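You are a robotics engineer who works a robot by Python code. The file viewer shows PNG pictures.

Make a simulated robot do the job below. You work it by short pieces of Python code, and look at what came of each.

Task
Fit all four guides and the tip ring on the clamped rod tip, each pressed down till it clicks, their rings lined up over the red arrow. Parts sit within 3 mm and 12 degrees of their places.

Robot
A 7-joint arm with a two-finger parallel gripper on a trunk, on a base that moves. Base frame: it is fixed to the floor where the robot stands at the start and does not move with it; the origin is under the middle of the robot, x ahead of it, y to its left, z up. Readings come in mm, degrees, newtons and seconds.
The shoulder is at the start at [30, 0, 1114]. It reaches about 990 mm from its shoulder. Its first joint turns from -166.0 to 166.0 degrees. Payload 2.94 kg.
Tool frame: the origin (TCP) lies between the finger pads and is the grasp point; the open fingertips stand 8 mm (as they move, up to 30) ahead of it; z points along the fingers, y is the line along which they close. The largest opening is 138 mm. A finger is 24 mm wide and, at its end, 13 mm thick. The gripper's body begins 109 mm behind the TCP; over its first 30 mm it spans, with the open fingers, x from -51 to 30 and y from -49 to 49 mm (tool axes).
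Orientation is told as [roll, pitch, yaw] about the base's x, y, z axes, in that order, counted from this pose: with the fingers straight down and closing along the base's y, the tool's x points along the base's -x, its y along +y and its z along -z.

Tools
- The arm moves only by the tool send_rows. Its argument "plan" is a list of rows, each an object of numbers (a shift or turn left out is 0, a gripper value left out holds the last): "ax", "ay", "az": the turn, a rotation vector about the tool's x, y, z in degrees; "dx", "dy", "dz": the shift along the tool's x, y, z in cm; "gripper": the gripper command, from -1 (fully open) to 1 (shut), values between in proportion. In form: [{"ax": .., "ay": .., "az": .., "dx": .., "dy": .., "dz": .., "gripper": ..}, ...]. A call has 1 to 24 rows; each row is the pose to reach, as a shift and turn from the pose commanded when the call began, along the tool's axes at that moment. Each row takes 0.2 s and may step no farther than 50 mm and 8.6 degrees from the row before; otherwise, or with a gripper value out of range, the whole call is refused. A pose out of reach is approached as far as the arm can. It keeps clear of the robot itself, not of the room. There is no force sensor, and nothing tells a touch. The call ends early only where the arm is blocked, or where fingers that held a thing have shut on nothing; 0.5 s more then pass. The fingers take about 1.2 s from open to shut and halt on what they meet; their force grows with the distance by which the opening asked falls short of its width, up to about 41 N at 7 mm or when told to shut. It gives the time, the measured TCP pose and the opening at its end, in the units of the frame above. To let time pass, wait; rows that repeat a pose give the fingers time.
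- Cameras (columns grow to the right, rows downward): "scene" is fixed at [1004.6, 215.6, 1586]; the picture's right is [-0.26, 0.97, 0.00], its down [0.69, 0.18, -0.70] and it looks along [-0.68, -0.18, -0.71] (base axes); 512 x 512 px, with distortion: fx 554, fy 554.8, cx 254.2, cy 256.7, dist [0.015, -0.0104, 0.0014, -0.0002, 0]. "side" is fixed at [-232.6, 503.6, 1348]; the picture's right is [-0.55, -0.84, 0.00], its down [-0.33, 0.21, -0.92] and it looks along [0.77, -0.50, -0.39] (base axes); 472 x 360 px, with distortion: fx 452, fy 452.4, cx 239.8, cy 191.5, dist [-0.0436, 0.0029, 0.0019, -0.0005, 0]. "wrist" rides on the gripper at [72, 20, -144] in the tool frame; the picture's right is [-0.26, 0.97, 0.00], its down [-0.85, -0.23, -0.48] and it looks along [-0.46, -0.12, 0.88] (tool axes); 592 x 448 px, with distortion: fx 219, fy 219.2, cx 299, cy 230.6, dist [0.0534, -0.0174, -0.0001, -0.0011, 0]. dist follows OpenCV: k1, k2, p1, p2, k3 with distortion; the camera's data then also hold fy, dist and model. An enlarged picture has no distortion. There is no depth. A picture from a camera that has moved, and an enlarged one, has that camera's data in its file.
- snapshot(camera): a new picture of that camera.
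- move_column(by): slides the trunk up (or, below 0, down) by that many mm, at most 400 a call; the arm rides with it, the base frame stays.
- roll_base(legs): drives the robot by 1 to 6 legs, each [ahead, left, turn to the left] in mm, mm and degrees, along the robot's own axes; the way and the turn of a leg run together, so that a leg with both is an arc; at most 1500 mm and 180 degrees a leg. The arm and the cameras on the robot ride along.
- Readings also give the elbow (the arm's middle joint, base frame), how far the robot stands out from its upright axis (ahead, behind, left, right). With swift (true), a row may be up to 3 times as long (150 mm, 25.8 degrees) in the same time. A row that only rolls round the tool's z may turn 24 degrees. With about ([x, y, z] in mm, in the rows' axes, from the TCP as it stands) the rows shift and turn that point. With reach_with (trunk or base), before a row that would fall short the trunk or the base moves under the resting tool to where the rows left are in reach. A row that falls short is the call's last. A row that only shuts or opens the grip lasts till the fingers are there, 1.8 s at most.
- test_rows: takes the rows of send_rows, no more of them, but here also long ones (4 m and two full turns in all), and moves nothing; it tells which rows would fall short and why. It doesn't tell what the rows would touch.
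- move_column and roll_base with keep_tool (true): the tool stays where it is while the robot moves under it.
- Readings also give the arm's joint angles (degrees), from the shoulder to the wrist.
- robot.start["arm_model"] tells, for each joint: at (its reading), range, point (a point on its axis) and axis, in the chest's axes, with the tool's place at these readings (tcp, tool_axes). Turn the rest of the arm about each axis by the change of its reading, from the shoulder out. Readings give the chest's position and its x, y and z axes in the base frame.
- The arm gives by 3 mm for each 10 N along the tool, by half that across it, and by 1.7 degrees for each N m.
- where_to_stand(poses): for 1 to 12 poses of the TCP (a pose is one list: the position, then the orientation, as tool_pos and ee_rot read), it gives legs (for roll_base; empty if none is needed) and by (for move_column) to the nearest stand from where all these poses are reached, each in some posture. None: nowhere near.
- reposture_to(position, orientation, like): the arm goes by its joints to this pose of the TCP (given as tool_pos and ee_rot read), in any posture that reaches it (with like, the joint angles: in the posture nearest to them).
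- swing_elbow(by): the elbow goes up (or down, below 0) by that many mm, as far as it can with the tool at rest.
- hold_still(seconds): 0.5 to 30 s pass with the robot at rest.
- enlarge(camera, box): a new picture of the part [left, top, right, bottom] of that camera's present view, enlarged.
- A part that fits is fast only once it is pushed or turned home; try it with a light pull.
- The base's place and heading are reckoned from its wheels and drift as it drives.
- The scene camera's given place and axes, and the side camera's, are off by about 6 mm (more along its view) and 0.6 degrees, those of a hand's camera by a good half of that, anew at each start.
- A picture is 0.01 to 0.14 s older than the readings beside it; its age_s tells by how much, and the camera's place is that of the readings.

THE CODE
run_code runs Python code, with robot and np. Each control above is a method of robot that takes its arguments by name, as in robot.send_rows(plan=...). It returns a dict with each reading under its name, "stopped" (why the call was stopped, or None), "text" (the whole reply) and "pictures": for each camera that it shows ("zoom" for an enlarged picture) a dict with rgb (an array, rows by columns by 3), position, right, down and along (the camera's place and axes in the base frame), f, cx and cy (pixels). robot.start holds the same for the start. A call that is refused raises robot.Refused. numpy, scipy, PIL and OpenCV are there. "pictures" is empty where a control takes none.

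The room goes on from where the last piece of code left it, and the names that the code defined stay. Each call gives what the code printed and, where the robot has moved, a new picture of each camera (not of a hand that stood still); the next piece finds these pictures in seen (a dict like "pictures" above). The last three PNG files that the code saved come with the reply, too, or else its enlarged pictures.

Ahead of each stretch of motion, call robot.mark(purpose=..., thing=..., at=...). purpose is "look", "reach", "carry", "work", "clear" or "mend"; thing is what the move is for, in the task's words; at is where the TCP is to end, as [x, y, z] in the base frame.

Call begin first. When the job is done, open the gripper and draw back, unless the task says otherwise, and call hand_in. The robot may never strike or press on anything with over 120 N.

Request:
begin()

```text
The code runs in /workdir/runs/start0.
t: 0.0
tool_pos: [340.2, -215.6, 1227.6]
ee_rot: [0.0, 0.0, 0.0]
width: 137.9
joint angles: [9.2, -1.4, -25.1, 92.8, -0.6, 88.5, -34.3]
elbow: [48.9, -16.0, 1475.7]
trunk travel left (down, up): [-334.0, 119.0]
robot x, y, heading: [0.5, -3.3, 0.1]
stands out: [390.0, 283.0, 283.0, 309.0]
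chest position: [0.3, -0.1, 1114.3]
chest axes: [[1.0, 0.0, 0.0], [0.0, 1.0, 0.0], [0.0, 0.0, 1.0]]
at 0 s; pictures: scene, wrist, side
```

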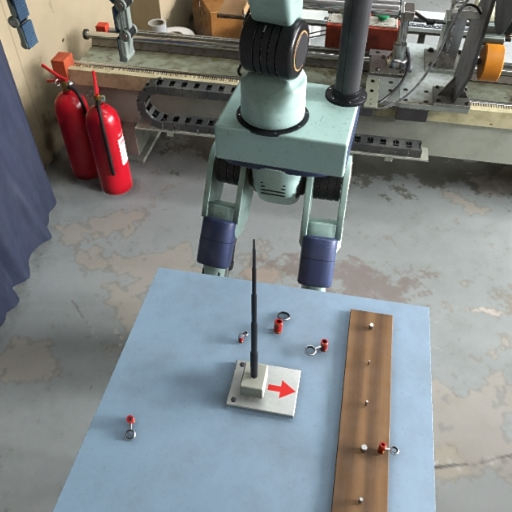

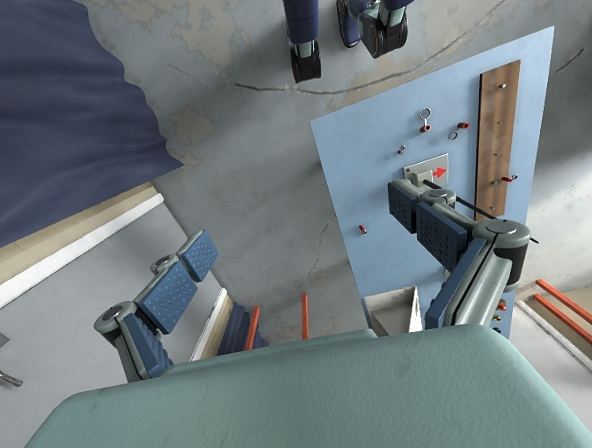

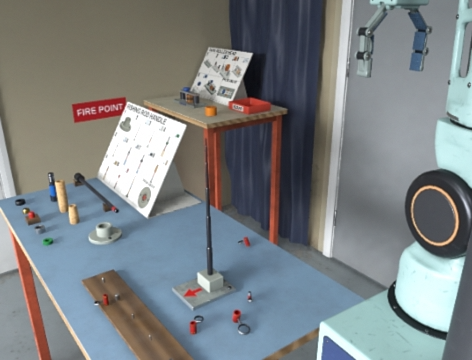

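```python
print(robot.start.keys())
print(robot.start['arm_model'])
from PIL import Image
import os
print(os.listdir('.'))
def save(p,name):
    Image.fromarray(p['rgb']).save(name)
r=robot.enlarge(camera='scene',box=[215,285,355,425]); print(r['text']); z1=r['pictures']['zoom']; print({k:v for k,v in z1.items() if k!='rgb'}, z1['rgb'].shape)
save(z1,'a.png')
r=robot.enlarge(camera='side',box=[165,255,270,360]); z2=r['pictures']['zoom']; save(z2,'b.png')
r=robot.enlarge(camera='side',box=[80,90,220,230]); z3=r['pictures']['zoom']; save(z3,'c.png')
```

```text
dict_keys(['stopped', 'text', 't', 'tool_pos', 'ee_rot', 'width', 'joint angles', 'elbow', 'trunk travel left (down, up)', 'robot x, y, heading', 'stands out', 'chest position', 'chest axes', 'pictures', 'arm_model'])
{'at': [9.19, -1.39, -25.14, 92.79, -0.58, 88.48, -34.31], 'range': [[-164.0, 164.0], [-84.0, 118.0], [-147.0, 147.0], [2.0, 147.0], [-164.0, 164.0], [-115.0, 115.0], [-172.0, 172.0]], 'point': [[30.0, 0.0, -140.0], [30.0, 0.0, 0.0], [27.4, 0.4, 108.0], [49.6, -17.9, 360.6], [142.6, -81.8, 391.8], [339.2, -215.9, 385.5], [339.2, -215.9, 315.5]], 'axis': [[0.0, 0.0, -1.0], [0.1597, 0.9872, 0.0], [-0.024, 0.0039, 0.9997], [0.5639, 0.8258, 0.0103], [0.8257, -0.5635, -0.0267], [0.5637, 0.826, 0.0001], [0.0, 0.0002, -1.0]], 'slides': [False, False, False, False, False, False, False], 'tcp': [339.1, -215.9, 113.5], 'tool_axes': [[-1.0, 0.0001, 0.0], [0.0001, 1.0, 0.0002], [0.0, 0.0002, -1.0]]}
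['now.json', '.link', '.new', '.mark', '.shown', 'printed.txt', 'pics']
3.66 times; it has an f, cx and cy of its own
{'position': array([1004.6,  215.6, 1586. ]), 'right': array([-0.2567,  0.9665,  0.    ]), 'down': array([ 0.6874,  0.1825, -0.703 ]), 'along': array([-0.6794, -0.1804, -0.7112]), 'f': 2027.4, 'cx': 143.3, 'cy': -102.4, 'age_s': 0.064} (512, 512, 3)
at 0 s; pictures: a.png, b.png, c.png
```

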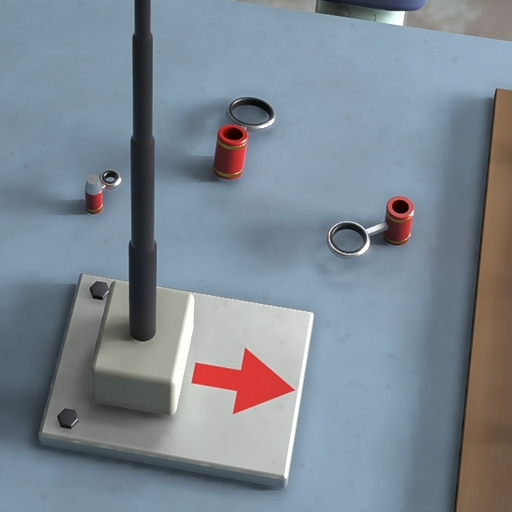

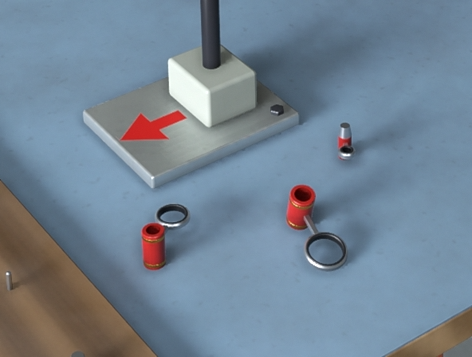

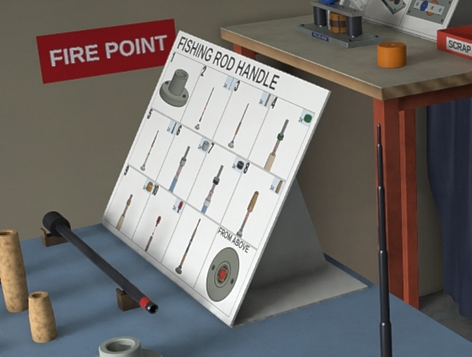

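```python
Z={}
def zoom(cam,box,name=None):
    r=robot.enlarge(camera=cam,box=box); p=r['pictures']['zoom']
    if name: Z[name]=p; save(p,name+'.png')
    return p
def mont(ps,name):
    h=max(p['rgb'].shape[0] for p in ps); w=sum(p['rgb'].shape[1] for p in ps)
    im=Image.new('RGB',(w,h)); x=0
    for p in ps:
        im.paste(Image.fromarray(p['rgb']),(x,0)); x+=p['rgb'].shape[1]
    im.save(name)
def zc(cam,c,s,name):
    p=zoom(cam,[c[0]-s,c[1]-s,c[0]+s,c[1]+s]); Z[name]=p; return p
mont([zc('scene',(131,427),42,'sL'),zc('scene',(386,450),42,'sW')],'a.png')
mont([zc('side',(245,242),30,'dL'),zc('side',(103,300),30,'dW')],'b.png')
mont([zc('scene',(254,310),80,'sR'),zc('side',(208,210),85,'dR')],'c.png')
for k,p in Z.items(): print(k,p['rgb'].shape,p['f'],p['cx'],p['cy'])
```

```text
sL (512, 512, 3) 3383.4 1006.1 -778.7
sW (512, 512, 3) 3383.4 -546.7 -918.1
dL (357, 472, 3) 2691.5 204.6 -121.9
dW (357, 472, 3) 2656.4 1044.6 -462.0
sR (512, 512, 3) 1773.0 256.5 86.0
dR (357, 472, 3) 946.9 302.8 139.7
at 0 s; pictures: a.png, b.png, c.png
```

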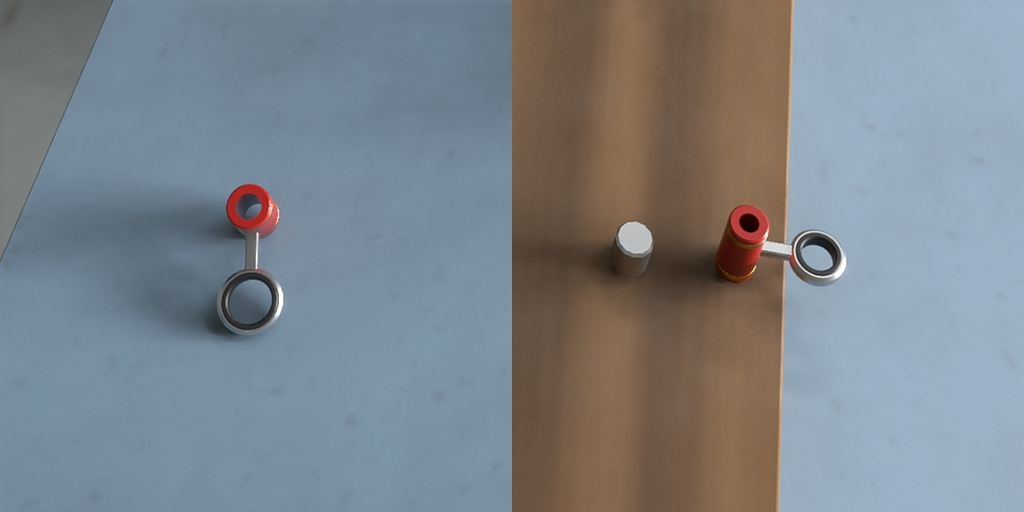

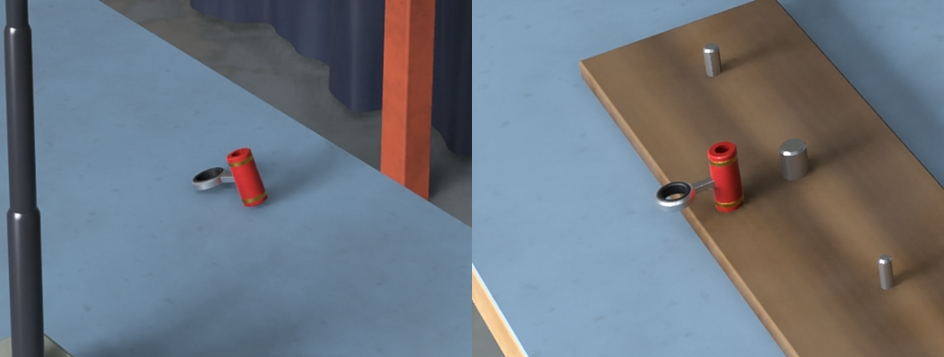

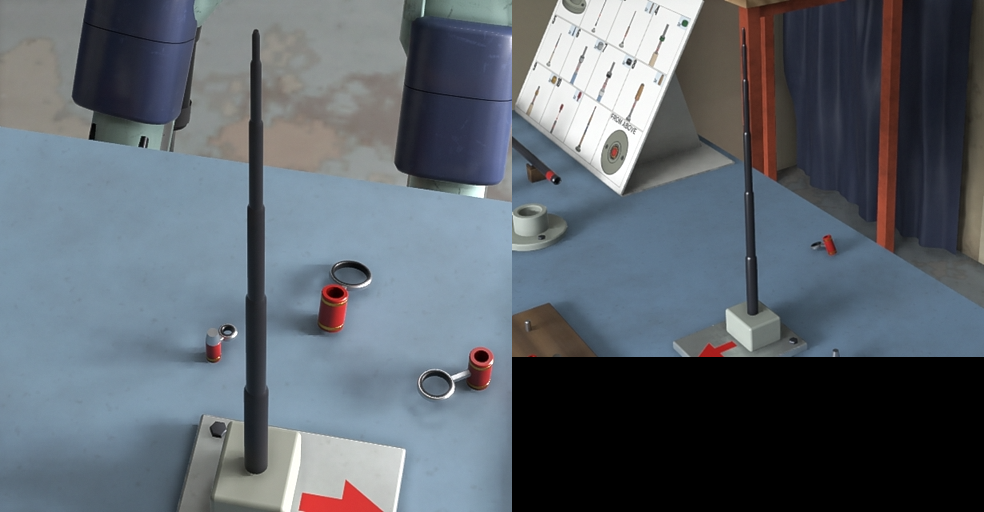

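```python
def up(p,c,s,k):
    im=Image.fromarray(p['rgb']).crop((c[0]-s,c[1]-s,c[0]+s,c[1]+s)).resize((2*s*k,2*s*k),Image.BICUBIC)
    return {'rgb':np.array(im)}
mont([zc('scene',(281,322),22,'sA'),zc('scene',(317,347),22,'sB'),zc('scene',(243,337),22,'sT')],'a.png')
mont([zc('side',(240,322),16,'dA'),zc('side',(196,324),16,'dB'),zc('side',(250,296),16,'dT')],'b.png')
mont([zc('wrist',(440,135),45,'w0'),zc('wrist',(363,230),20,'w0L')],'c.png')
for k,p in Z.items(): print(k,p['rgb'].shape,p['f'],p['cx'],p['cy'])
```

```text
sL (512, 512, 3) 3383.4 1006.1 -778.7
sW (512, 512, 3) 3383.4 -546.7 -918.1
dL (357, 472, 3) 2691.5 204.6 -121.9
dW (357, 472, 3) 2656.4 1044.6 -462.0
sR (512, 512, 3) 1773.0 256.5 86.0
dR (357, 472, 3) 946.9 302.8 139.7
sA (512, 512, 3) 6443.4 -55.6 -501.8
sB (512, 512, 3) 6455.4 -475.3 -793.5
sT (512, 512, 3) 6455.4 386.5 -677.6
dA (357, 472, 3) 5014.3 232.9 -1271.3
dB (357, 472, 3) 4987.0 720.6 -1285.8
dT (357, 472, 3) 5028.1 122.0 -984.4
w0 (450, 592, 3) 1120.7 -407.7 701.9
w0L (450, 592, 3) 2474.8 -423.8 232.1
at 0 s; pictures: a.png, b.png, c.png
```

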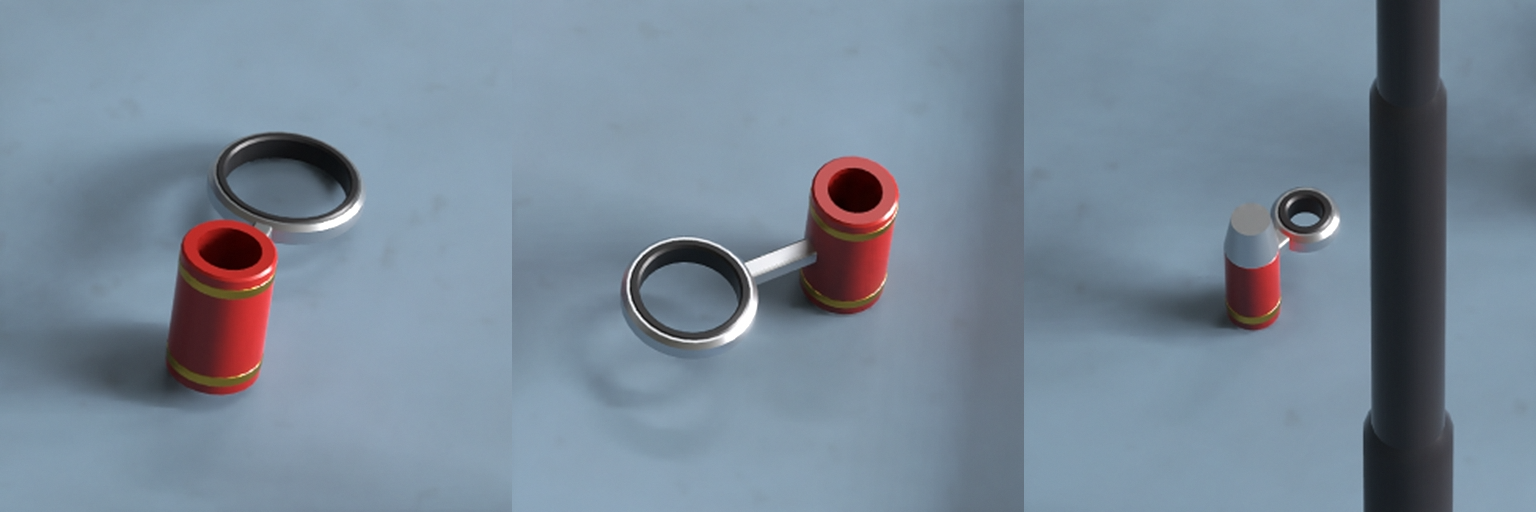

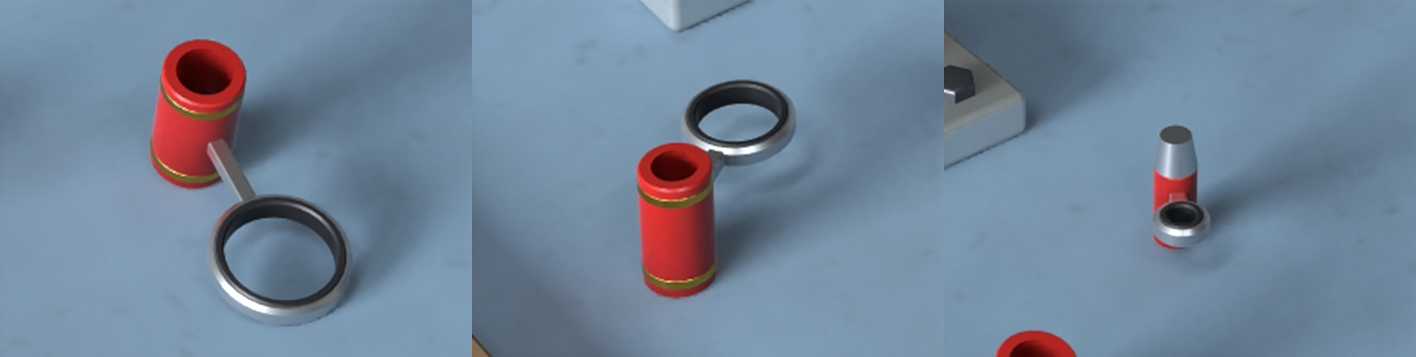

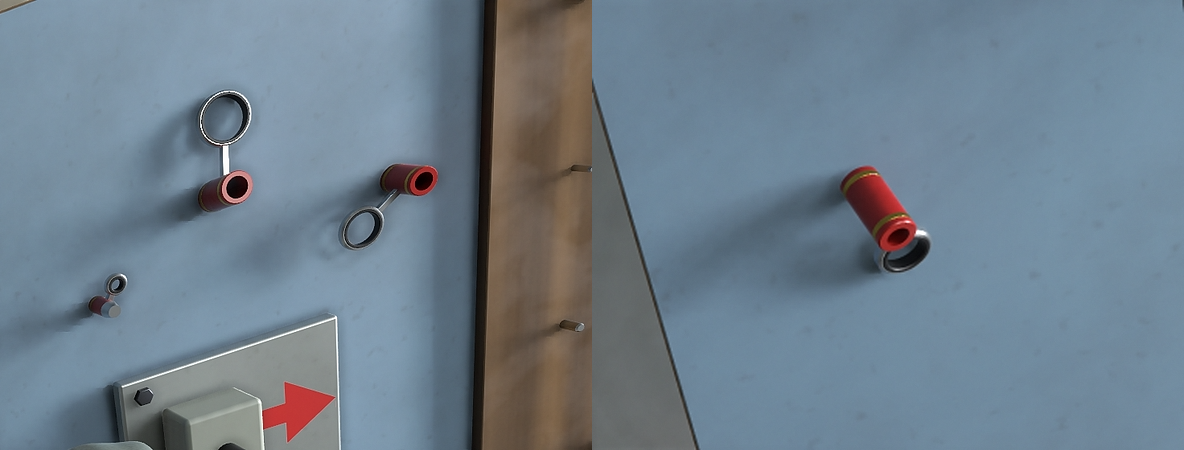

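```python
from scipy.spatial.transform import Rotation as Rot
from scipy.optimize import least_squares
np.set_printoptions(precision=2,suppress=True,linewidth=150)
def ray(p,uv):
    d=np.array(p['along'])+np.array(p['right'])*(uv[0]-p['cx'])/p['f']+np.array(p['down'])*(uv[1]-p['cy'])/p['f']
    return np.array(p['position'],float),d/np.linalg.norm(d)
def tri(obs):
    A=np.zeros((3,3));b=np.zeros(3);rs=[]
    for p,uv in obs:
        if isinstance(p,str): p=Z[p]
        o,d=ray(p,uv);M=np.eye(3)-np.outer(d,d);A+=M;b+=M@o;rs.append((o,M))
    x=np.linalg.solve(A,b)
    return x,np.array([np.linalg.norm(M@(x-o)) for o,M in rs])
def proj(p,X):
    v=np.asarray(X)-np.array(p['position']); z=v@np.array(p['along'])
    return np.stack([p['cx']+p['f']*(v@np.array(p['right']))/z,p['cy']+p['f']*(v@np.array(p['down']))/z],-1)
Z['z1']=z1;Z['z2']=z2;Z['z3']=z3
OBS={
'Atop':[('sA',(230,246)),('dA',(204,72)),('w0',(237,187))],
'Aring':[('sA',(287,177)),('dA',(281,251)),('w0',(226,117))],
'Btop':[('sB',(855-512,190)),('dB',(675-472,165)),('w0',(423,180))],
'Bring':[('sB',(688-512,288)),('dB',(739-472,112)),('w0',(363,228))],
'Ttop':[('sT',(1250-1024,219)),('dT',(1176-944,134)),('w0',(114,311))],
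'Tring':[('sT',(1305-1024,210)),('dT',(1182-944,214)),('w0',(118,284))],
'Ltop':[('sL',(248,206)),('dL',(239,153)),('w0L',(898-592,236))],
'Lring':[('sL',(250,301)),('dL',(208,175))],
'Wtop':[('sW',(749-512,222)),('dW',(723-472,149))],
'Wring':[('sW',(819-512,254)),('dW',(674-472,191))],
'rodtip':[('sR',(255.5,30)),('z3',(379,124))],
'arrowtip':[('z1',(296,389)),('z2',(119,139)),('w0',(334,397))],
'plate1':[('z1',(313,313)),('z2',(153,178)),('w0',(335,316))],
'plate2':[('z1',(287,478)),('z2',(83,111))],
'bolt':[('z1',(99,288)),('z2',(277,108)),('w0',(144,397))],
'rodbase':[('z1',(143,331)),('z2',(211,64))],
}
for k,o in OBS.items(): print(k,*tri(o))
mont([zc('scene',(254,262),30,'sTip'),zc('side',(207,155),22,'dTip'),zc('wrist',(520,232),22,'wTip')],'a.png')
mont([zc('scene',(70,70),70,'sG'),zc('side',(395,42),42,'dG')],'b.png')
```

```text
Atop [385.19 100.12 774.91] [5.51 6.46 3.24]
Aring [355.22 103.39 757.2 ] [5.51 6.4  3.1 ]
Btop [406.34 188.67 773.04] [4.92 6.04 3.43]
Bring [423.85 166.93 763.51] [4.96 6.08 3.13]
Ttop [429.5   39.7  773.82] [5.18 6.44 2.6 ]
Tring [418.85  45.67 764.4 ] [5.28 6.35 2.39]
Ltop [633.3  -84.86 774.07] [4.51 5.41 1.23]
Lring [650.28 -78.8  757.47] [5. 5.]
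Wtop [574.89 308.52 781.13] [3.91 3.91]
Wring [573.71 327.49 771.49] [3.9 3.9]
rodtip [ 516.33   89.39 1102.03] [5.17 5.17]
arrowtip [510.27 159.05 760.02] [4.51 6.21 3.53]
plate1 [466.57 158.33 757.86] [4.49 5.7  3.06]
plate2 [552.72 166.09 759.6 ] [4.7 4.7]
bolt [482.31  57.62 762.49] [5.04 6.42 2.62]
rodbase [514.98  89.71 790.  ] [5.07 5.07]
at 0 s; pictures: a.png, b.png
```

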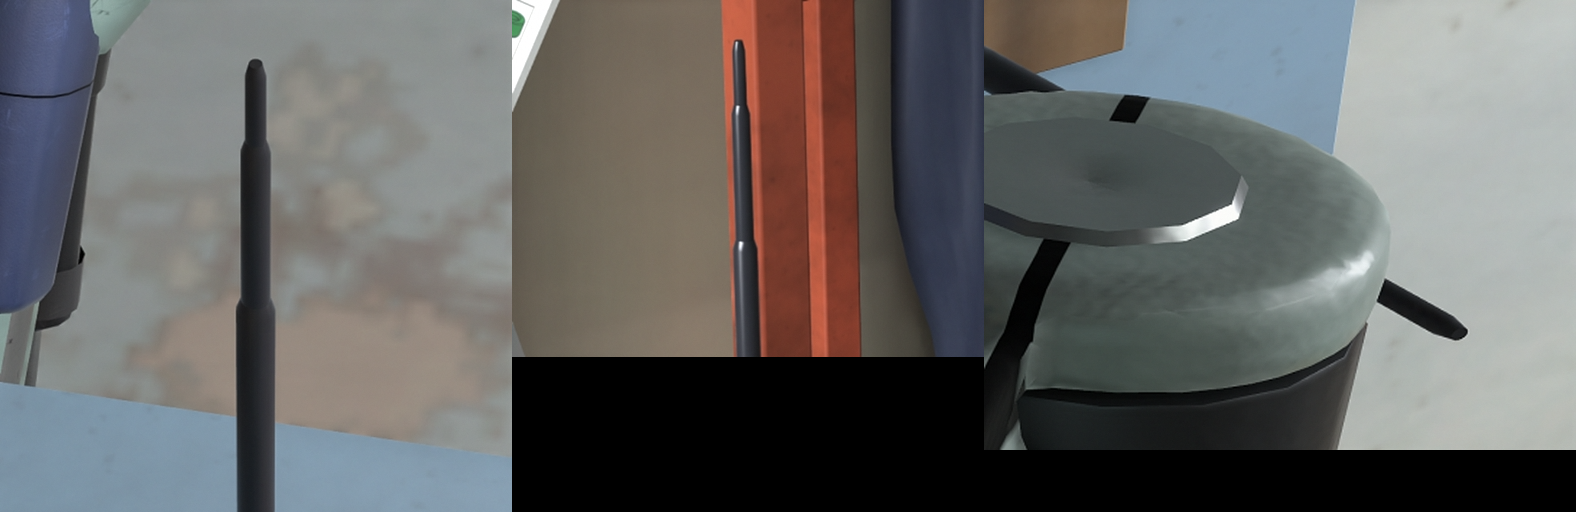

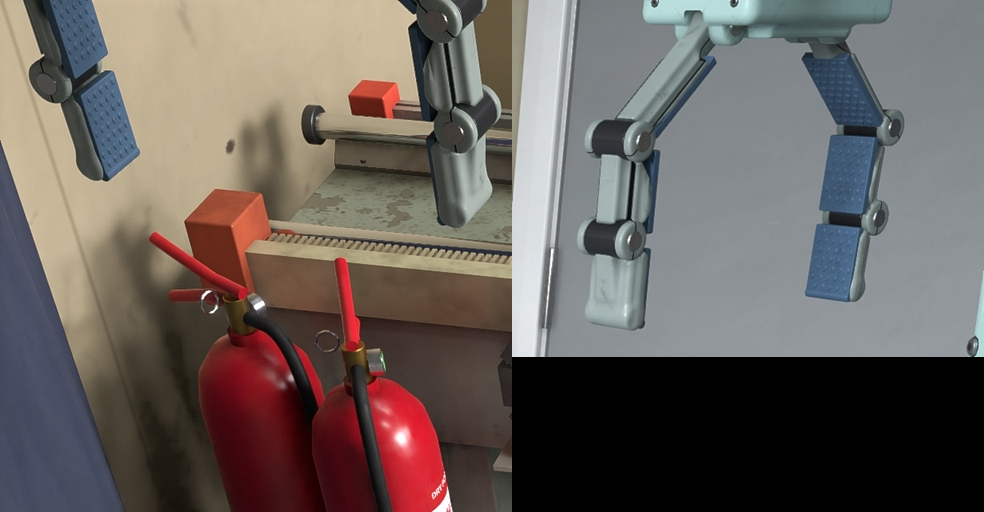

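```python
mont([zc('scene',(25,28),25,'sG1'),zc('scene',(125,32),32,'sG2'),zc('side',(370,55),28,'dG1'),zc('side',(420,48),28,'dG2')],'a.png')
mont([zc('wrist',(160,285),75,'wG1'),zc('wrist',(460,225),75,'wG2')],'b.png')
mont([zc('scene',(368,412),100,'sP'),zc('side',(135,315),45,'dP'),zc('wrist',(500,150),75,'wP')],'c.png')
print(robot.start['text'])
```

```text
t: 0.0
tool_pos: [340.2, -215.6, 1227.6]
ee_rot: [0.0, 0.0, 0.0]
width: 137.9
joint angles: [9.2, -1.4, -25.1, 92.8, -0.6, 88.5, -34.3]
elbow: [48.9, -16.0, 1475.7]
trunk travel left (down, up): [-334.0, 119.0]
robot x, y, heading: [0.5, -3.3, 0.1]
stands out: [390.0, 283.0, 283.0, 309.0]
chest position: [0.3, -0.1, 1114.3]
chest axes: [[1.0, 0.0, 0.0], [0.0, 1.0, 0.0], [0.0, 0.0, 1.0]]
at 0 s; pictures: a.png, b.png, c.png
```

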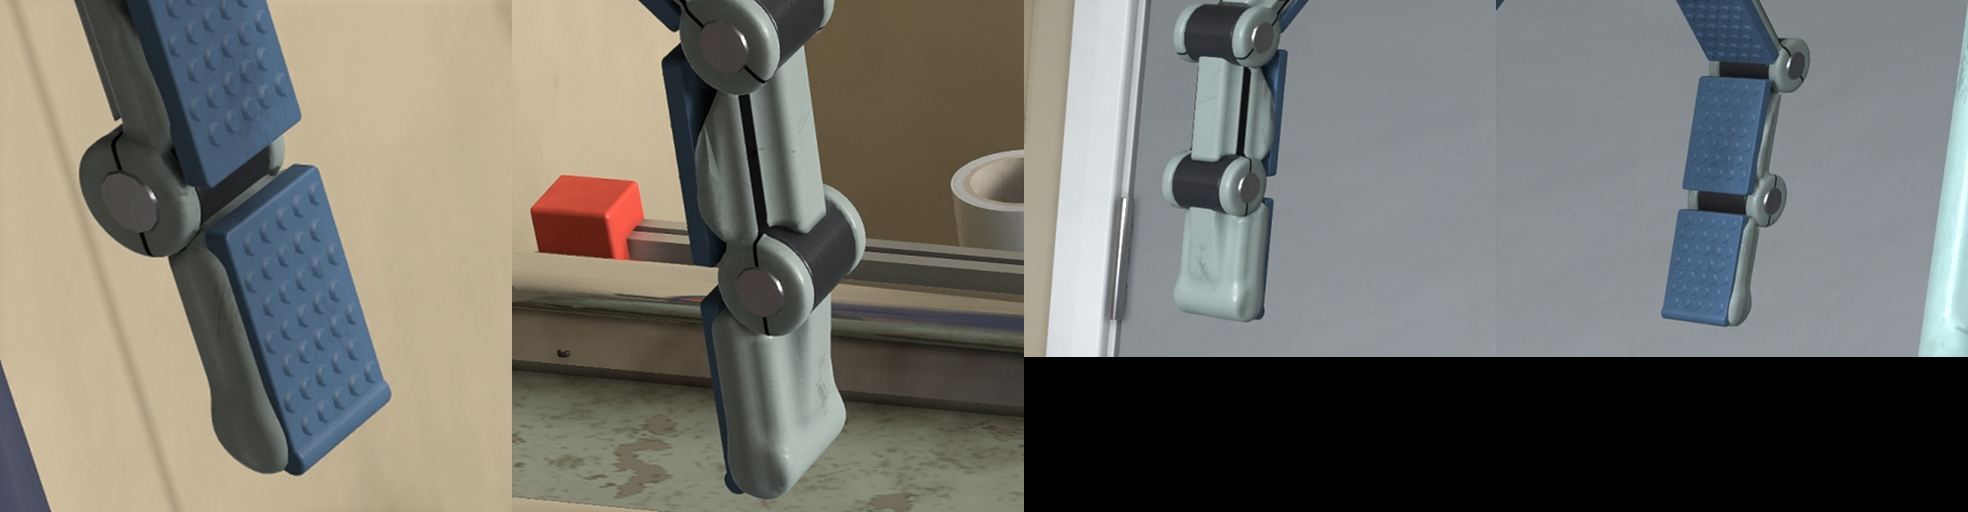

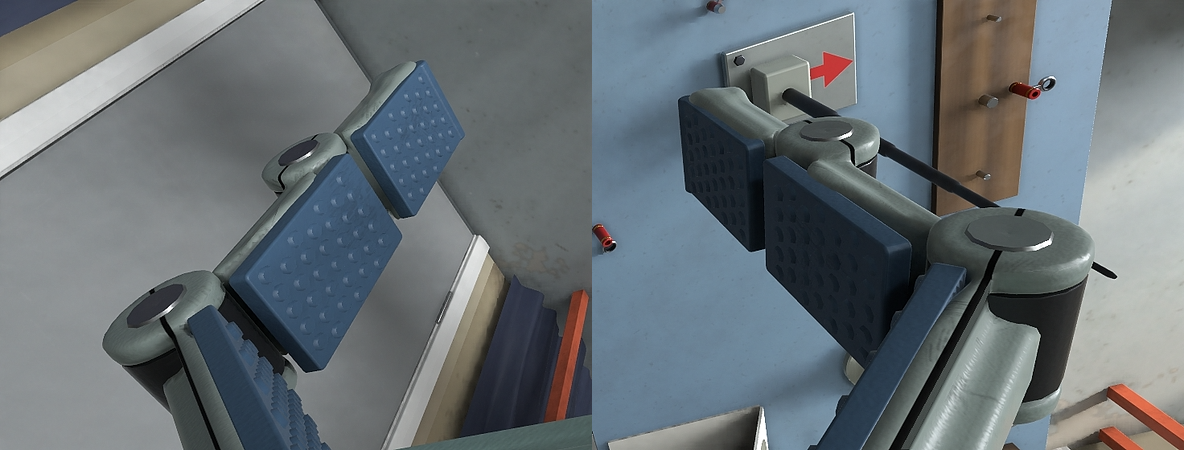

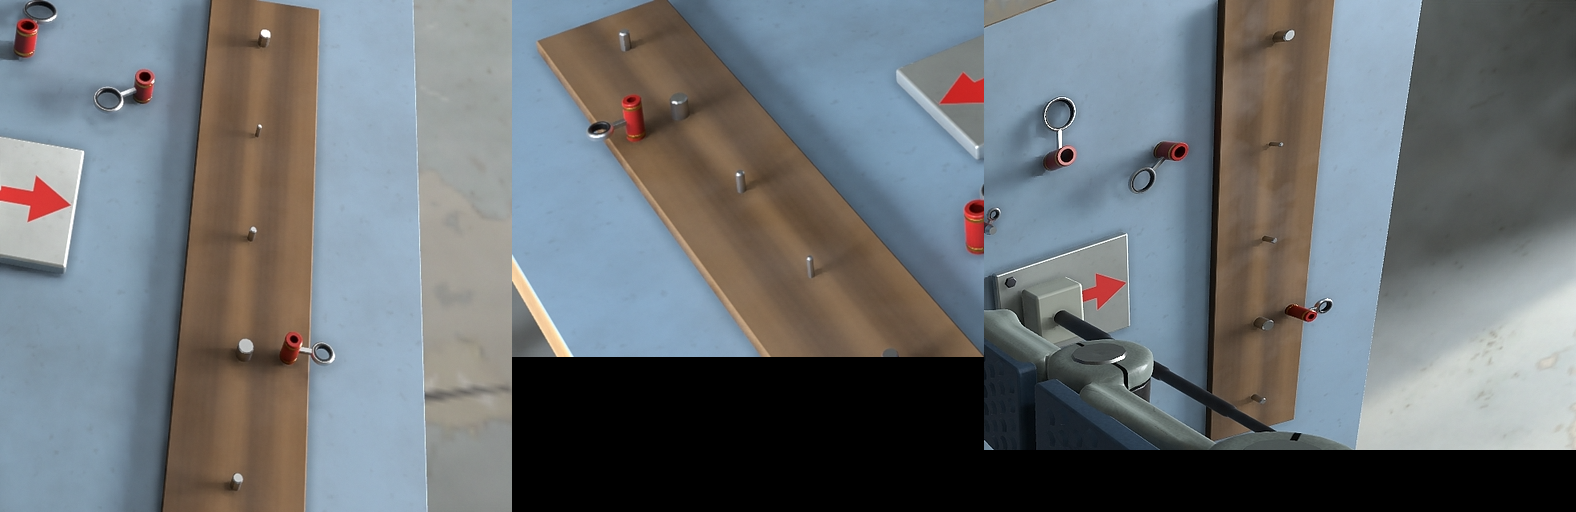

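```python
R0=np.diag([-1.,1,-1])
def R_of(rpy): return Rot.from_euler('xyz',rpy,degrees=True).as_matrix()@R0
def rpy_of(R): return Rot.from_matrix(R@R0.T).as_euler('xyz',degrees=True)
def camof(p):
    pos=np.array(p['position'])
    if np.linalg.norm(pos-[1004.6,215.6,1586])<2: return 'scene'
    if np.linalg.norm(pos-[-232.6,503.6,1348])<2: return 'side'
    return 'wrist'
CAL={c:np.zeros(6) for c in ['scene','side','wrist']}
def cor(p,cal=None):
    if isinstance(p,str): p=Z[p]
    c=(cal or CAL)[camof(p)]
    M=np.array([p['right'],p['down'],p['along']]).T
    M2=M@Rot.from_rotvec(np.radians(c[3:])).as_matrix()
    q=dict(p); q['position']=np.array(p['position'])+M@c[:3]; q['right'],q['down'],q['along']=M2.T
    return q
def T(obs,cal=None): return tri([(cor(p,cal),uv) for p,uv in obs])
OBS['rodtip']=[('sTip',(255.5,63)),('dTip',(738.5-512,41)),('wTip',(1463-984,334))]
OBS['Wtop'].append(('wP',(1310-984,316))); OBS['Wring'].append(('wP',(1326-984,305)))
OBS['peg2']=[('sP',(259.5,127)),('dP',(810.5-512,258)),('wP',(1281-984,144))]
OBS['peg3']=[('sP',(253,230)),('dP',(740-512,172.5)),('wP',(1274.5-984,240))]
OBS['peg4']=[('sW',(634-512,238)),('dW',(793-472,145)),('wP',(1268-984,325))]
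OBS['peg5']=[('sP',(237.5,478)),('dW',(711-472,46)),('wP',(1262-984,400.5))]
OBS['peg1']=[('sP',(265,34)),('wP',(1289.5-984,35))]
del OBS['rodbase']
P0=np.array(robot.start['tool_pos']);Rs=R_of(robot.start['ee_rot'])
# gripper cap observations: (pic, uv, sx, sy, which(0 distal,1 mid), pose key)
POSE={'s':(P0,Rs,137.9)}
GO=[('sG1',(129,202),-1,-1,0,'s'),('sG2',(759-512,292),-1,1,0,'s'),('sG2',(724-512,46),-1,1,1,'s'),
('dG1',(1249-1024,187),1,1,0,'s'),('dG1',(1263-1024,37),1,1,1,'s'),('dG2',(1772-1496,202),1,-1,0,'s'),('dG2',(1796-1496,65),1,-1,1,'s'),
('wG1',(297,152),1,-1,0,'s'),('wG1',(155,305),1,-1,1,'s'),('wG2',(826-592,130),1,1,0,'s'),('wG2',(1009-592,233),1,1,1,'s')]
# points on rod axis
ROD=[('z1',(143,331)),('z2',(211,64)),('sT',(1408-1024,300))]
def BA(verbose=True):
    keys=list(POSE)
    def unpack(x):
        return {'scene':x[:6],'side':x[6:12],'wrist':x[12:18]},x[18:22],dict(zip(keys,x[22:]))
    def res(x,show=False):
        cal,g,cz=unpack(x); r=[]
        C={}
        def cc(n):
            if n not in C: C[n]=cor(n,cal)
            return C[n]
        def err(n,uv,X):
            p=cc(n); z=(X-p['position'])@p['along']; return (proj(p,X)-uv)*z/p['f']
        PT={}
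        for k,o in OBS.items():
            X,_=tri([(cc(n),uv) for n,uv in o]);PT[k]=X
            for n,uv in o: r+=list(err(n,uv,X)/0.3)
            if show: print(k,X,_)
        for n,uv,sx,sy,wh,pk in GO:
            P,R,w=POSE[pk]
            X=P+R@np.array([sx*g[0],sy*(w/2+g[1+wh]),cz[pk]-wh*g[3]])
            e=err(n,uv,X); r+=list(e/0.5)
            if show: print(n,e)
        for n,uv in ROD:
            o,d=ray(cc(n),uv); nn=np.cross(d,[0,0,1]); nn/=np.linalg.norm(nn); e=(PT['rodtip']-o)@nn; r.append(e/0.3)
            if show: print('rod',n,e)
        zs=np.array([PT['peg%d'%i][2] for i in range(1,6)]); r+=list((zs-zs.mean())/0.4)
        for c,s in [('scene',1),('side',1),('wrist',.55)]:
            r+=list(cal[c]/(np.array([3.5,3.5,6,.35,.35,.35])*s))
        return np.array(r)
    x0=np.r_[CAL['scene'],CAL['side'],CAL['wrist'],13,10,10,40,[-30]*len(keys)]
    s=least_squares(res,x0,loss='soft_l1',f_scale=2)
    cal,g,cz=unpack(s.x); CAL.update(cal); res(s.x,verbose); print(cal,g,cz,s.cost)
    return s
s=BA()
```

```text
Atop [390.6  101.49 766.49] [0.26 0.32 0.45]
Aring [360.48 104.82 748.43] [0.08 0.33 0.34]
Btop [412.22 190.39 765.14] [0.08 0.05 0.07]
Bring [429.77 168.56 755.46] [0.07 0.17 0.2 ]
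Ttop [434.98  40.72 765.24] [0.06 0.04 0.04]
Tring [424.3   46.74 755.69] [0.17 0.27 0.34]
Ltop [639.55 -84.91 765.72] [0.13 0.43 0.34]
Lring [656.55 -79.97 747.86] [0.07 0.07]
Wtop [583.21 309.01 772.8 ] [0.34 0.02 0.33]
Wring [581.58 328.48 763.33] [0.46 0.24 0.56]
rodtip [ 521.3    89.27 1096.24] [0.16 0.31 0.35]
arrowtip [516.61 160.55 752.28] [0.56 0.46 0.8 ]
plate1 [472.7  159.88 749.89] [0.35 0.34 0.22]
plate2 [560.08 166.07 750.54] [0.06 0.06]
bolt [488.18  58.67 754.12] [0.19 0.19 0.19]
peg2 [429.59 272.82 759.99] [0.23 0.48 0.34]
peg3 [509.16 278.01 760.39] [0.15 0.25 0.28]
peg4 [588.49 282.8  760.84] [0.06 0.06 0.04]
peg5 [668.07 287.98 760.48] [0.17 0.31 0.38]
peg1 [350.46 267.67 761.04] [0.17 0.17]
sG1 [-0.03 -0.08]
sG2 [-0.01 -0.03]
sG2 [-0.25 -0.  ]
dG1 [0.19 0.34]
dG1 [0.11 0.12]
dG2 [ 0.29 -0.07]
dG2 [0.13 0.31]
wG1 [0.35 0.14]
wG1 [0.08 0.2 ]
wG2 [0.22 0.19]
wG2 [0.27 0.11]
rod z1 0.004152855349370613
rod z2 0.12868557686682924
rod sT 0.18802147254379797
{'scene': array([ 1.75,  2.76,  1.82, -0.66,  0.03,  0.04]), 'side': array([ 2.54, -1.09,  0.53, -0.19, -0.02,  0.04]), 'wrist': array([ 1.11,  2.19,  1.75,  0.08, -0.04,  0.14])} [13.63 13.53 14.57 39.92] {'s': np.float64(-29.541432285173897)} 34.65876462783827
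at 0 s; pictures: none, as the robot has not moved
```

```python
from PIL import ImageDraw
def PT(k): return T(OBS[k])[0]
def frame(az,tilt=0,roll=0):
    return Rot.from_euler('ZYX',[az,tilt,roll],degrees=True).as_matrix()
H=26.
PART={}
for k in 'ABLWT':
    t,r=PT(k+'top'),PT(k+'ring'); d=r-t; az=np.degrees(np.arctan2(d[1],d[0])); L=np.sqrt(d@d-9.6**2)
    tilt=np.degrees(np.arctan2(-d[2],np.hypot(d[0],d[1]))-np.arctan2(9.6,L))
    F=frame(az,tilt if k in 'AL' else 0); PART[k]=(t-H*F[:,2],F); print(k,PART[k][0],az,tilt,L)
TIP=28.
def grasp(s,th=35,cx=0,ch=3.5,off=0):
    # tool pose in part frame; cx: lowest pad corner ahead of axis, ch: its height
    th=np.radians(th); h=s*np.array([np.cos(np.radians(off)),np.sin(np.radians(off)),0]); ez=np.array([0,0,1.])
    z=np.sin(th)*h-np.cos(th)*ez; x=-np.cos(th)*h-np.sin(th)*ez; R=np.array([x,np.cross(z,x),z]).T
    return cx*h+ch*ez-R@[12,0,TIP],R
def mul(a,b): return a[0]+a[1]@b[0],a[1]@b[1]
def inv(a): return -a[1].T@a[0],a[1].T
G={'A':grasp(-1),'B':grasp(1,cx=-6),'L':grasp(1,cx=-7),'W':grasp(-1),'T':grasp(-1,cx=3)}
tip=PT('rodtip'); d=PT('plate2')-PT('plate1'); print(np.degrees(np.arctan2(d[1],d[0]))); d=PT('arrowtip')-tip; print(np.degrees(np.arctan2(d[1],d[0]))); d=PT('peg5')-PT('peg1'); print(np.degrees(np.arctan2(d[1],d[0])))
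AZ=93.7
# rod profile
for n in ['sR','dR']:
    p=cor(n); print(n,[(z,proj(p,[tip[0],tip[1],z]).round(0)) for z in range(780,1100,40)])
SEAT={'A':835,'B':900,'L':965,'W':1030,'T':1075}
def pl(a): return [float(v) for v in np.r_[a[0],rpy_of(a[1])]]
poses=[pl(mul(PART[k],G[k])) for k in 'ABLWT']
poses+=[pl(mul((np.r_[tip[:2],z],frame(AZ)),G[k])) for k,z in [('A',835),('A',1120),('B',900),('B',1120)]]
for p in poses: print(np.array(p), robot.where_to_stand(poses=[p])['text'])
print(robot.where_to_stand(poses=poses))
mont([zc('side',(208,y),30,'dR%d'%y) for y in (160,210,255)],'a.png')
```

```text
A [397.29 100.75 741.37] 173.68770745494288 15.002554330001592 33.94291501016679
B [412.22 190.39 739.14] -51.20598145536395 0.16027063015394352 28.03016762531512
L [629.86 -87.72 741.76] 16.176377180011357 22.81397412134782 23.24605834145568
W [583.21 309.01 746.8 ] 94.79866186188227 -0.38405632357925484 19.468769229888096
T [434.98  40.72 739.24] 150.5785415302245 -0.23739784725510996 12.212418375584605
4.053662039086699
93.7585641835032
3.657312263088759
sR [(780, array([256., 465.])), (820, array([256., 423.])), (860, array([256., 377.])), (900, array([256., 328.])), (940, array([256., 276.])), (980, array([256., 220.])), (1020, array([256., 160.])), (1060, array([256.,  94.]))]
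dR [(780, array([241., 313.])), (820, array([240., 281.])), (860, array([239., 248.])), (900, array([237., 213.])), (940, array([236., 178.])), (980, array([235., 141.])), (1020, array([234., 103.])), (1060, array([233.,  64.]))]
[382.74 102.36 771.94   0.   -50.    -6.31] legs: []
by: 100.0
[404.56 199.92 772.46   0.   -35.   -51.21] legs: []
by: 0.0
[630.56 -87.51 777.6    0.   -12.19  16.18] legs: []
by: 0.0
[582.69 315.22 780.12   0.   -35.   -85.2 ] legs: [[150.0, 75.0, 0.0]]
by: 0.0
[432.16  42.31 772.56  -0.   -35.   -29.42] legs: []
by: 0.0
[520.89  95.49 868.32  -0.   -35.   -86.3 ] legs: []
by: 0.0
[ 520.89   95.49 1153.32   -0.    -35.    -86.3 ] legs: []
by: 100.0
[522.09  77.07 933.32   0.   -35.    93.7 ] legs: []
by: 0.0
[ 522.09   77.07 1153.32    0.    -35.     93.7 ] legs: []
by: 0.0
{'stopped': None, 'text': 'legs: [[0.0, 150.0, 0.0]]\nby: 100.0', 'legs': [[0.0, 150.0, 0.0]], 'by': 100.0, 'pictures': {}}
at 0 s; pictures: scene, wrist, side, a.png
```

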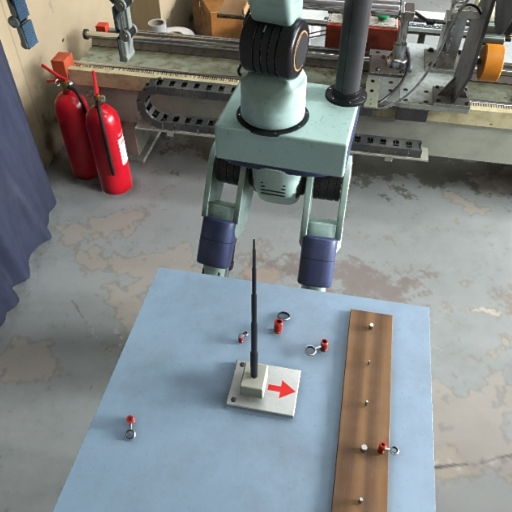

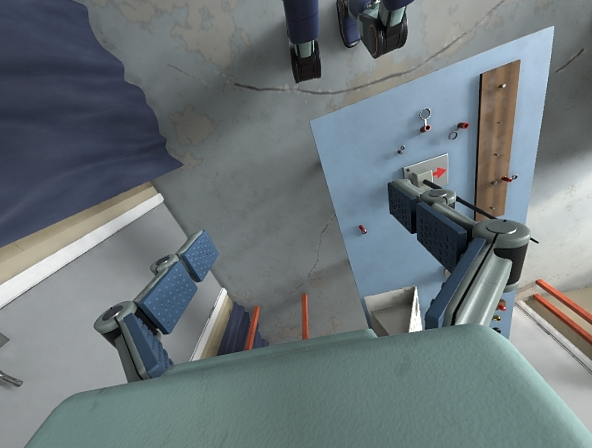

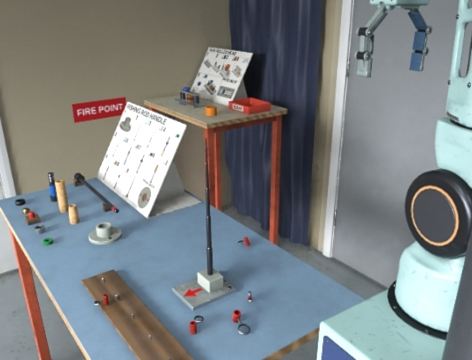

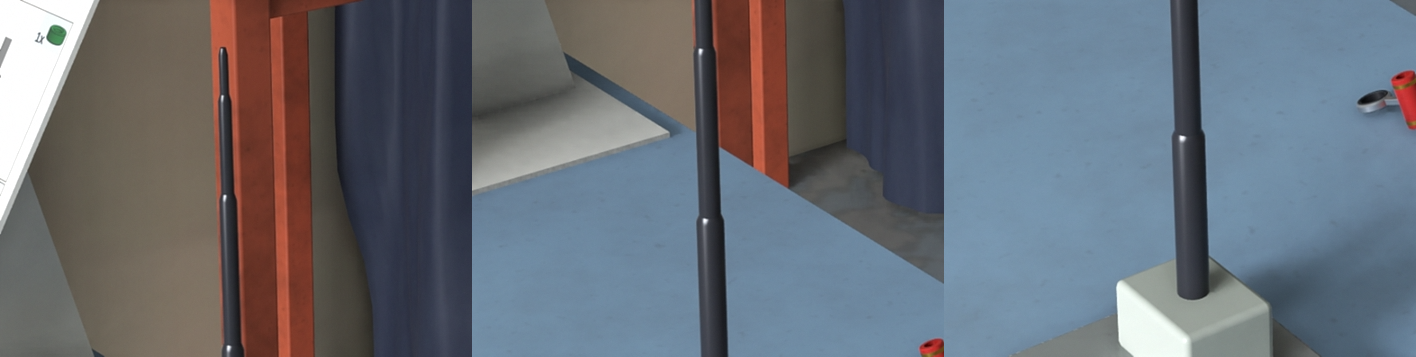

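```python
import cv2
def rect(n,c,hw,z0,z1,s=10):
    p=cor(n); v=np.r_[c[:2]-p['position'][:2],0]; v/=np.linalg.norm(v); u=np.cross(v,[0,0,1.])
    a=np.arange(-hw,hw,1/s)+.5/s; z=np.arange(z1,z0,-1/s)-.5/s
    X=np.r_[c[:2],0]+a[None,:,None]*u+z[:,None,None]*np.array([0,0,1.])
    uv=proj(p,X).astype(np.float32)
    return cv2.remap(p['rgb'],uv[...,0],uv[...,1],cv2.INTER_CUBIC)
def ticks(im,z0,z1,s,step=5):
    im=Image.fromarray(im); d=ImageDraw.Draw(im)
    for z in range(int(np.ceil(z0/step))*step,int(z1)+1,step):
        y=(z1-z)*s; d.line([(0,y),(30,y)],fill='yellow'); d.text((0,y),str(z),fill='yellow')
    d.line([(im.width/2,0),(im.width/2,12)],fill='yellow')
    return {'rgb':np.array(im)}
ims=[]
for n,z in [('dTip',1084),('dTip',1038),('dR210',982),('dR210',917),('dR255',848)]:
    ims.append(ticks(rect(n,tip,10,z-18,z+18,14),z-18,z+18,14))
mont(ims,'a.png')
def rows_for(poses,cur,grip=None):
    out=[]
    for i,(P,R) in enumerate(poses):
        d=cur[1].T@(P-cur[0])/10; a=np.degrees(Rot.from_matrix(cur[1].T@R).as_rotvec())
        r=dict(dx=d[0],dy=d[1],dz=d[2],ax=a[0],ay=a[1],az=a[2]); r={k:float(v) for k,v in r.items()}
        if grip is not None and grip[i] is not None: r['gripper']=float(grip[i])
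        out.append(r)
    return out
CUR=(P0.copy(),Rs.copy())
def upz(a,dz): return a[0]+[0,0,dz],a[1]
def onrod(k,z): return mul((np.r_[tip[:2],z],frame(AZ)),G[k])
for b in [(0,150,100),(-60,170,50),(-80,180,0),(-100,200,0)]:
    print('BASE',b)
    for k in 'ABLWT':
        g=mul(PART[k],G[k]); ps=[upz(g,300),upz(g,40),g,upz(g,200),onrod(k,1110),onrod(k,SEAT[k])]
        ps=[(P-b,R) for P,R in ps]
        print(k,robot.test_rows(plan=rows_for(ps,CUR))['text'])
```

```text
BASE (0, 150, 100)
A would fall short: row 1, 2, 3, 4, 5, 6 (row 1: joint 4 at its end (1 is at the shoulder); short by 103.0 mm and 16.0 degrees; another posture of the arm reaches the last pose; with reach_with the robot looks for a place from which the rows are in reach)
B every row is in reach
L every row is in reach
W every row is in reach
T every row is in reach
BASE (-60, 170, 50)
A would fall short: row 1, 2, 3, 4, 5 (row 1: joint 4 at its end (1 is at the shoulder); short by 44.0 mm and 8.0 degrees; another posture of the arm reaches the last pose; with reach_with the robot looks for a place from which the rows are in reach)
B would fall short: row 5, 6 (row 5: joint 1, 6 at its end (1 is at the shoulder); short by 23.0 mm and 13.0 degrees; another posture of the arm reaches the last pose; with reach_with the robot looks for a place from which the rows are in reach)
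L every row is in reach
W every row is in reach
T every row is in reach
BASE (-80, 180, 0)
A would fall short: row 2, 3, 4, 5 (row 2: joint 4 at its end (1 is at the shoulder); short by 261.0 mm and 0.0 degrees; another posture of the arm reaches the last pose; with reach_with the robot looks for a place from which the rows are in reach)
B would fall short: row 5, 6 (row 5: joint 1, 6 at its end (1 is at the shoulder); short by 36.0 mm and 21.0 degrees; another posture of the arm reaches the last pose; with reach_with the robot looks for a place from which the rows are in reach)
L would fall short: row 1 (row 1: the arm is stretched; short by 15.0 mm and 1.0 degrees; another posture of the arm reaches the last pose; with reach_with the robot looks for a place from which the rows are in reach)
W every row is in reach
T every row is in reach
BASE (-100, 200, 0)
A would fall short: row 2, 3, 4 (row 2: joint 4 at its end (1 is at the shoulder); short by 205.0 mm and 0.0 degrees; another posture of the arm reaches the last pose; with reach_with the robot looks for a place from which the rows are in reach)
B every row is in reach
L would fall short: row 1, 2, 3, 4 (row 1: the arm is stretched; short by 54.0 mm and 2.0 degrees; another posture of the arm reaches the last pose; with reach_with the robot looks for a place from which the rows are in reach)
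W would fall short: row 1 (row 1: the arm is stretched; short by 5.0 mm and 1.0 degrees; another posture of the arm reaches the last pose; with reach_with the robot looks for a place from which the rows are in reach)
T every row is in reach
at 0 s; pictures: scene, wrist, side, a.png
```

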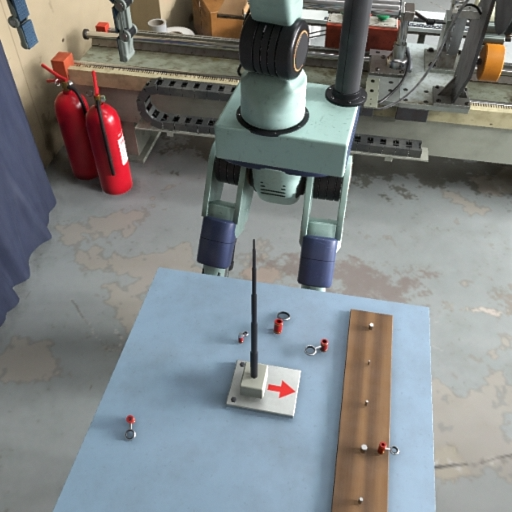

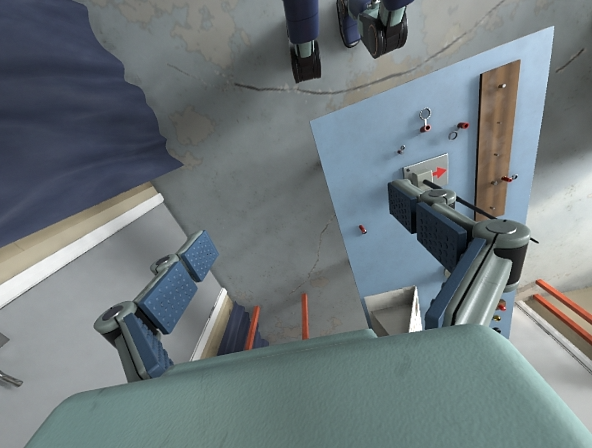

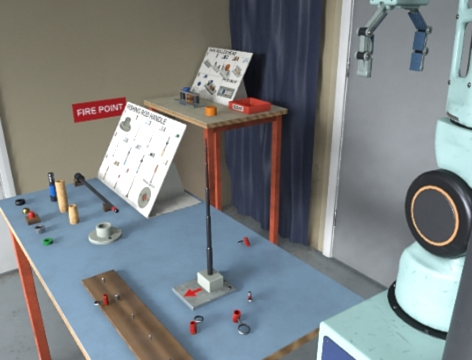

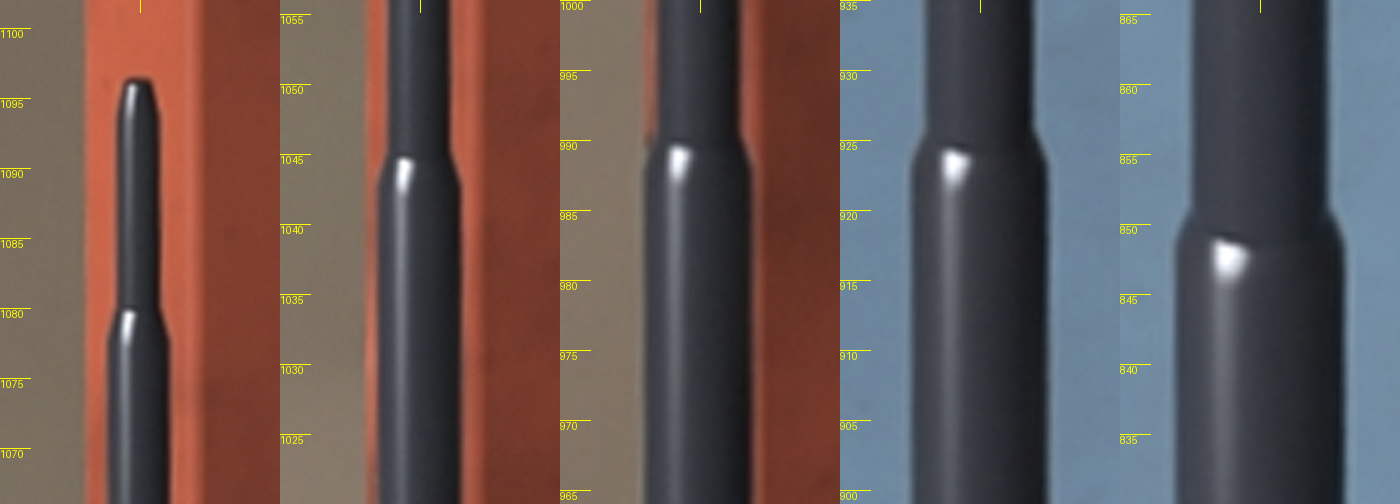

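```python
SEAT={'A':850.,'B':925.,'L':990.,'W':1045.,'T':1080.}
sp=robot.start['pictures']
print('box corner',T([(sp['scene'],(345,150)),(sp['side'],(320,322))]))
def onz(p,uv,z):
    o,d=ray(cor(p),uv); return o+d*(z-o[2])/d[2]
print('table',onz(sp['scene'],(159,268),739.2),onz(sp['scene'],(430,308),739.2))
def pose(x,y,z,tilt,hd): return np.array([x,y,z],float),R_of([0,-tilt,hd])
def back(a,d): return a[0]-a[1][:,2]*d,a[1]
def wr(a): return a[0]-272*a[1][:,2]
gs={k:mul(PART[k],G[k]) for k in G}
routeA=[pose(360,-20,950,10,0),pose(375,70,840,35,-6),upz(gs['A'],35),gs['A'],upz(gs['A'],30),pose(420,140,900,35,-50),pose(470,140,1100,35,-80),onrod('A',1105),onrod('A',850),back(onrod('A',850),50),
 upz(gs['B'],35),gs['B'],pose(410,190,900,20,-30),pose(430,120,1080,20,30),onrod('B',1105),onrod('B',925),back(onrod('B',925),60),upz(gs['L'],35),gs['L'],onrod('L',1105),onrod('L',990),pose(440,130,1050,15,0),pose(560,300,850,35,-80),gs['W']]
for b in [(0,150,100),(-30,150,100),(-30,170,50),(-50,170,100),(-60,170,50),(-80,190,50),(-80,190,0)]:
    ps=[(P-b,R) for P,R in routeA]
    print(b,robot.test_rows(plan=rows_for(ps,CUR))['text'])
    print(np.array([np.linalg.norm(wr(p)-[30,0,1114]) for p in ps]).round(0))
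```

```text
box corner (array([105.49, 158.17, 962.4 ]), array([1.4, 1.4]))
table [ 299.3  -173.81  739.2 ] [263.77 374.61 739.2 ]
(0, 150, 100) would fall short: row 2, 3, 4, 5, 6, 7 (row 2: joint 4 at its end (1 is at the shoulder); short by 69.0 mm and 13.0 degrees; another posture of the arm reaches the last pose; with reach_with the robot looks for a place from which the rows are in reach)
[330. 251. 275. 305. 279. 323. 451. 513. 503. 501. 374. 392. 317. 350. 571. 553. 569. 617. 625. 571. 553. 354. 604. 662.]
(-30, 150, 100) every row is in reach
[356. 274. 292. 321. 296. 350. 478. 541. 532. 530. 397. 414. 346. 378. 598. 580. 596. 643. 651. 598. 581. 383. 629. 687.]
(-30, 170, 50) would fall short: row 2, 3, 4, 5, 6, 15, 16, 17, 18, 19, 20, 21, 22 (row 2: joint 4 at its end (1 is at the shoulder); short by 30.0 mm and 6.0 degrees; another posture of the arm reaches the last pose; with reach_with the robot looks for a place from which the rows are in reach)
[370. 256. 257. 283. 261. 335. 486. 554. 520. 521. 367. 382. 336. 401. 620. 588. 608. 643. 648. 620. 594. 400. 611. 664.]
(-50, 170, 100) every row is in reach
[383. 296. 307. 334. 311. 363. 491. 557. 548. 544. 404. 421. 360. 401. 623. 606. 623. 669. 677. 624. 607. 404. 637. 695.]
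(-60, 170, 50) would fall short: row 15, 16, 17, 18, 19, 20, 21, 22 (row 15: joint 7 at its end (1 is at the shoulder); short by 99.0 mm and 55.0 degrees; another posture of the arm reaches the last pose; with reach_with the robot looks for a place from which the rows are in reach)
[396. 282. 278. 302. 282. 363. 514. 581. 550. 550. 393. 406. 366. 427. 646. 615. 635. 670. 675. 646. 621. 428. 637. 690.]
(-80, 190, 50) every row is in reach
[423. 306. 297. 320. 300. 378. 528. 598. 567. 566. 403. 416. 382. 450. 671. 641. 662. 696. 701. 671. 647. 449. 646. 699.]
(-80, 190, 0) would fall short: row 15, 16, 17, 18, 19, 20, 21, 22 (row 15: joint 7 at its end (1 is at the shoulder); short by 105.0 mm and 59.0 degrees; another posture of the arm reaches the last pose; with reach_with the robot looks for a place from which the rows are in reach)
[432. 294. 269. 288. 272. 376. 545. 616. 564. 567. 389. 398. 385. 471. 687. 645. 668. 692. 694. 688. 655. 468. 641. 689.]
at 0 s; pictures: scene, wrist, side
```

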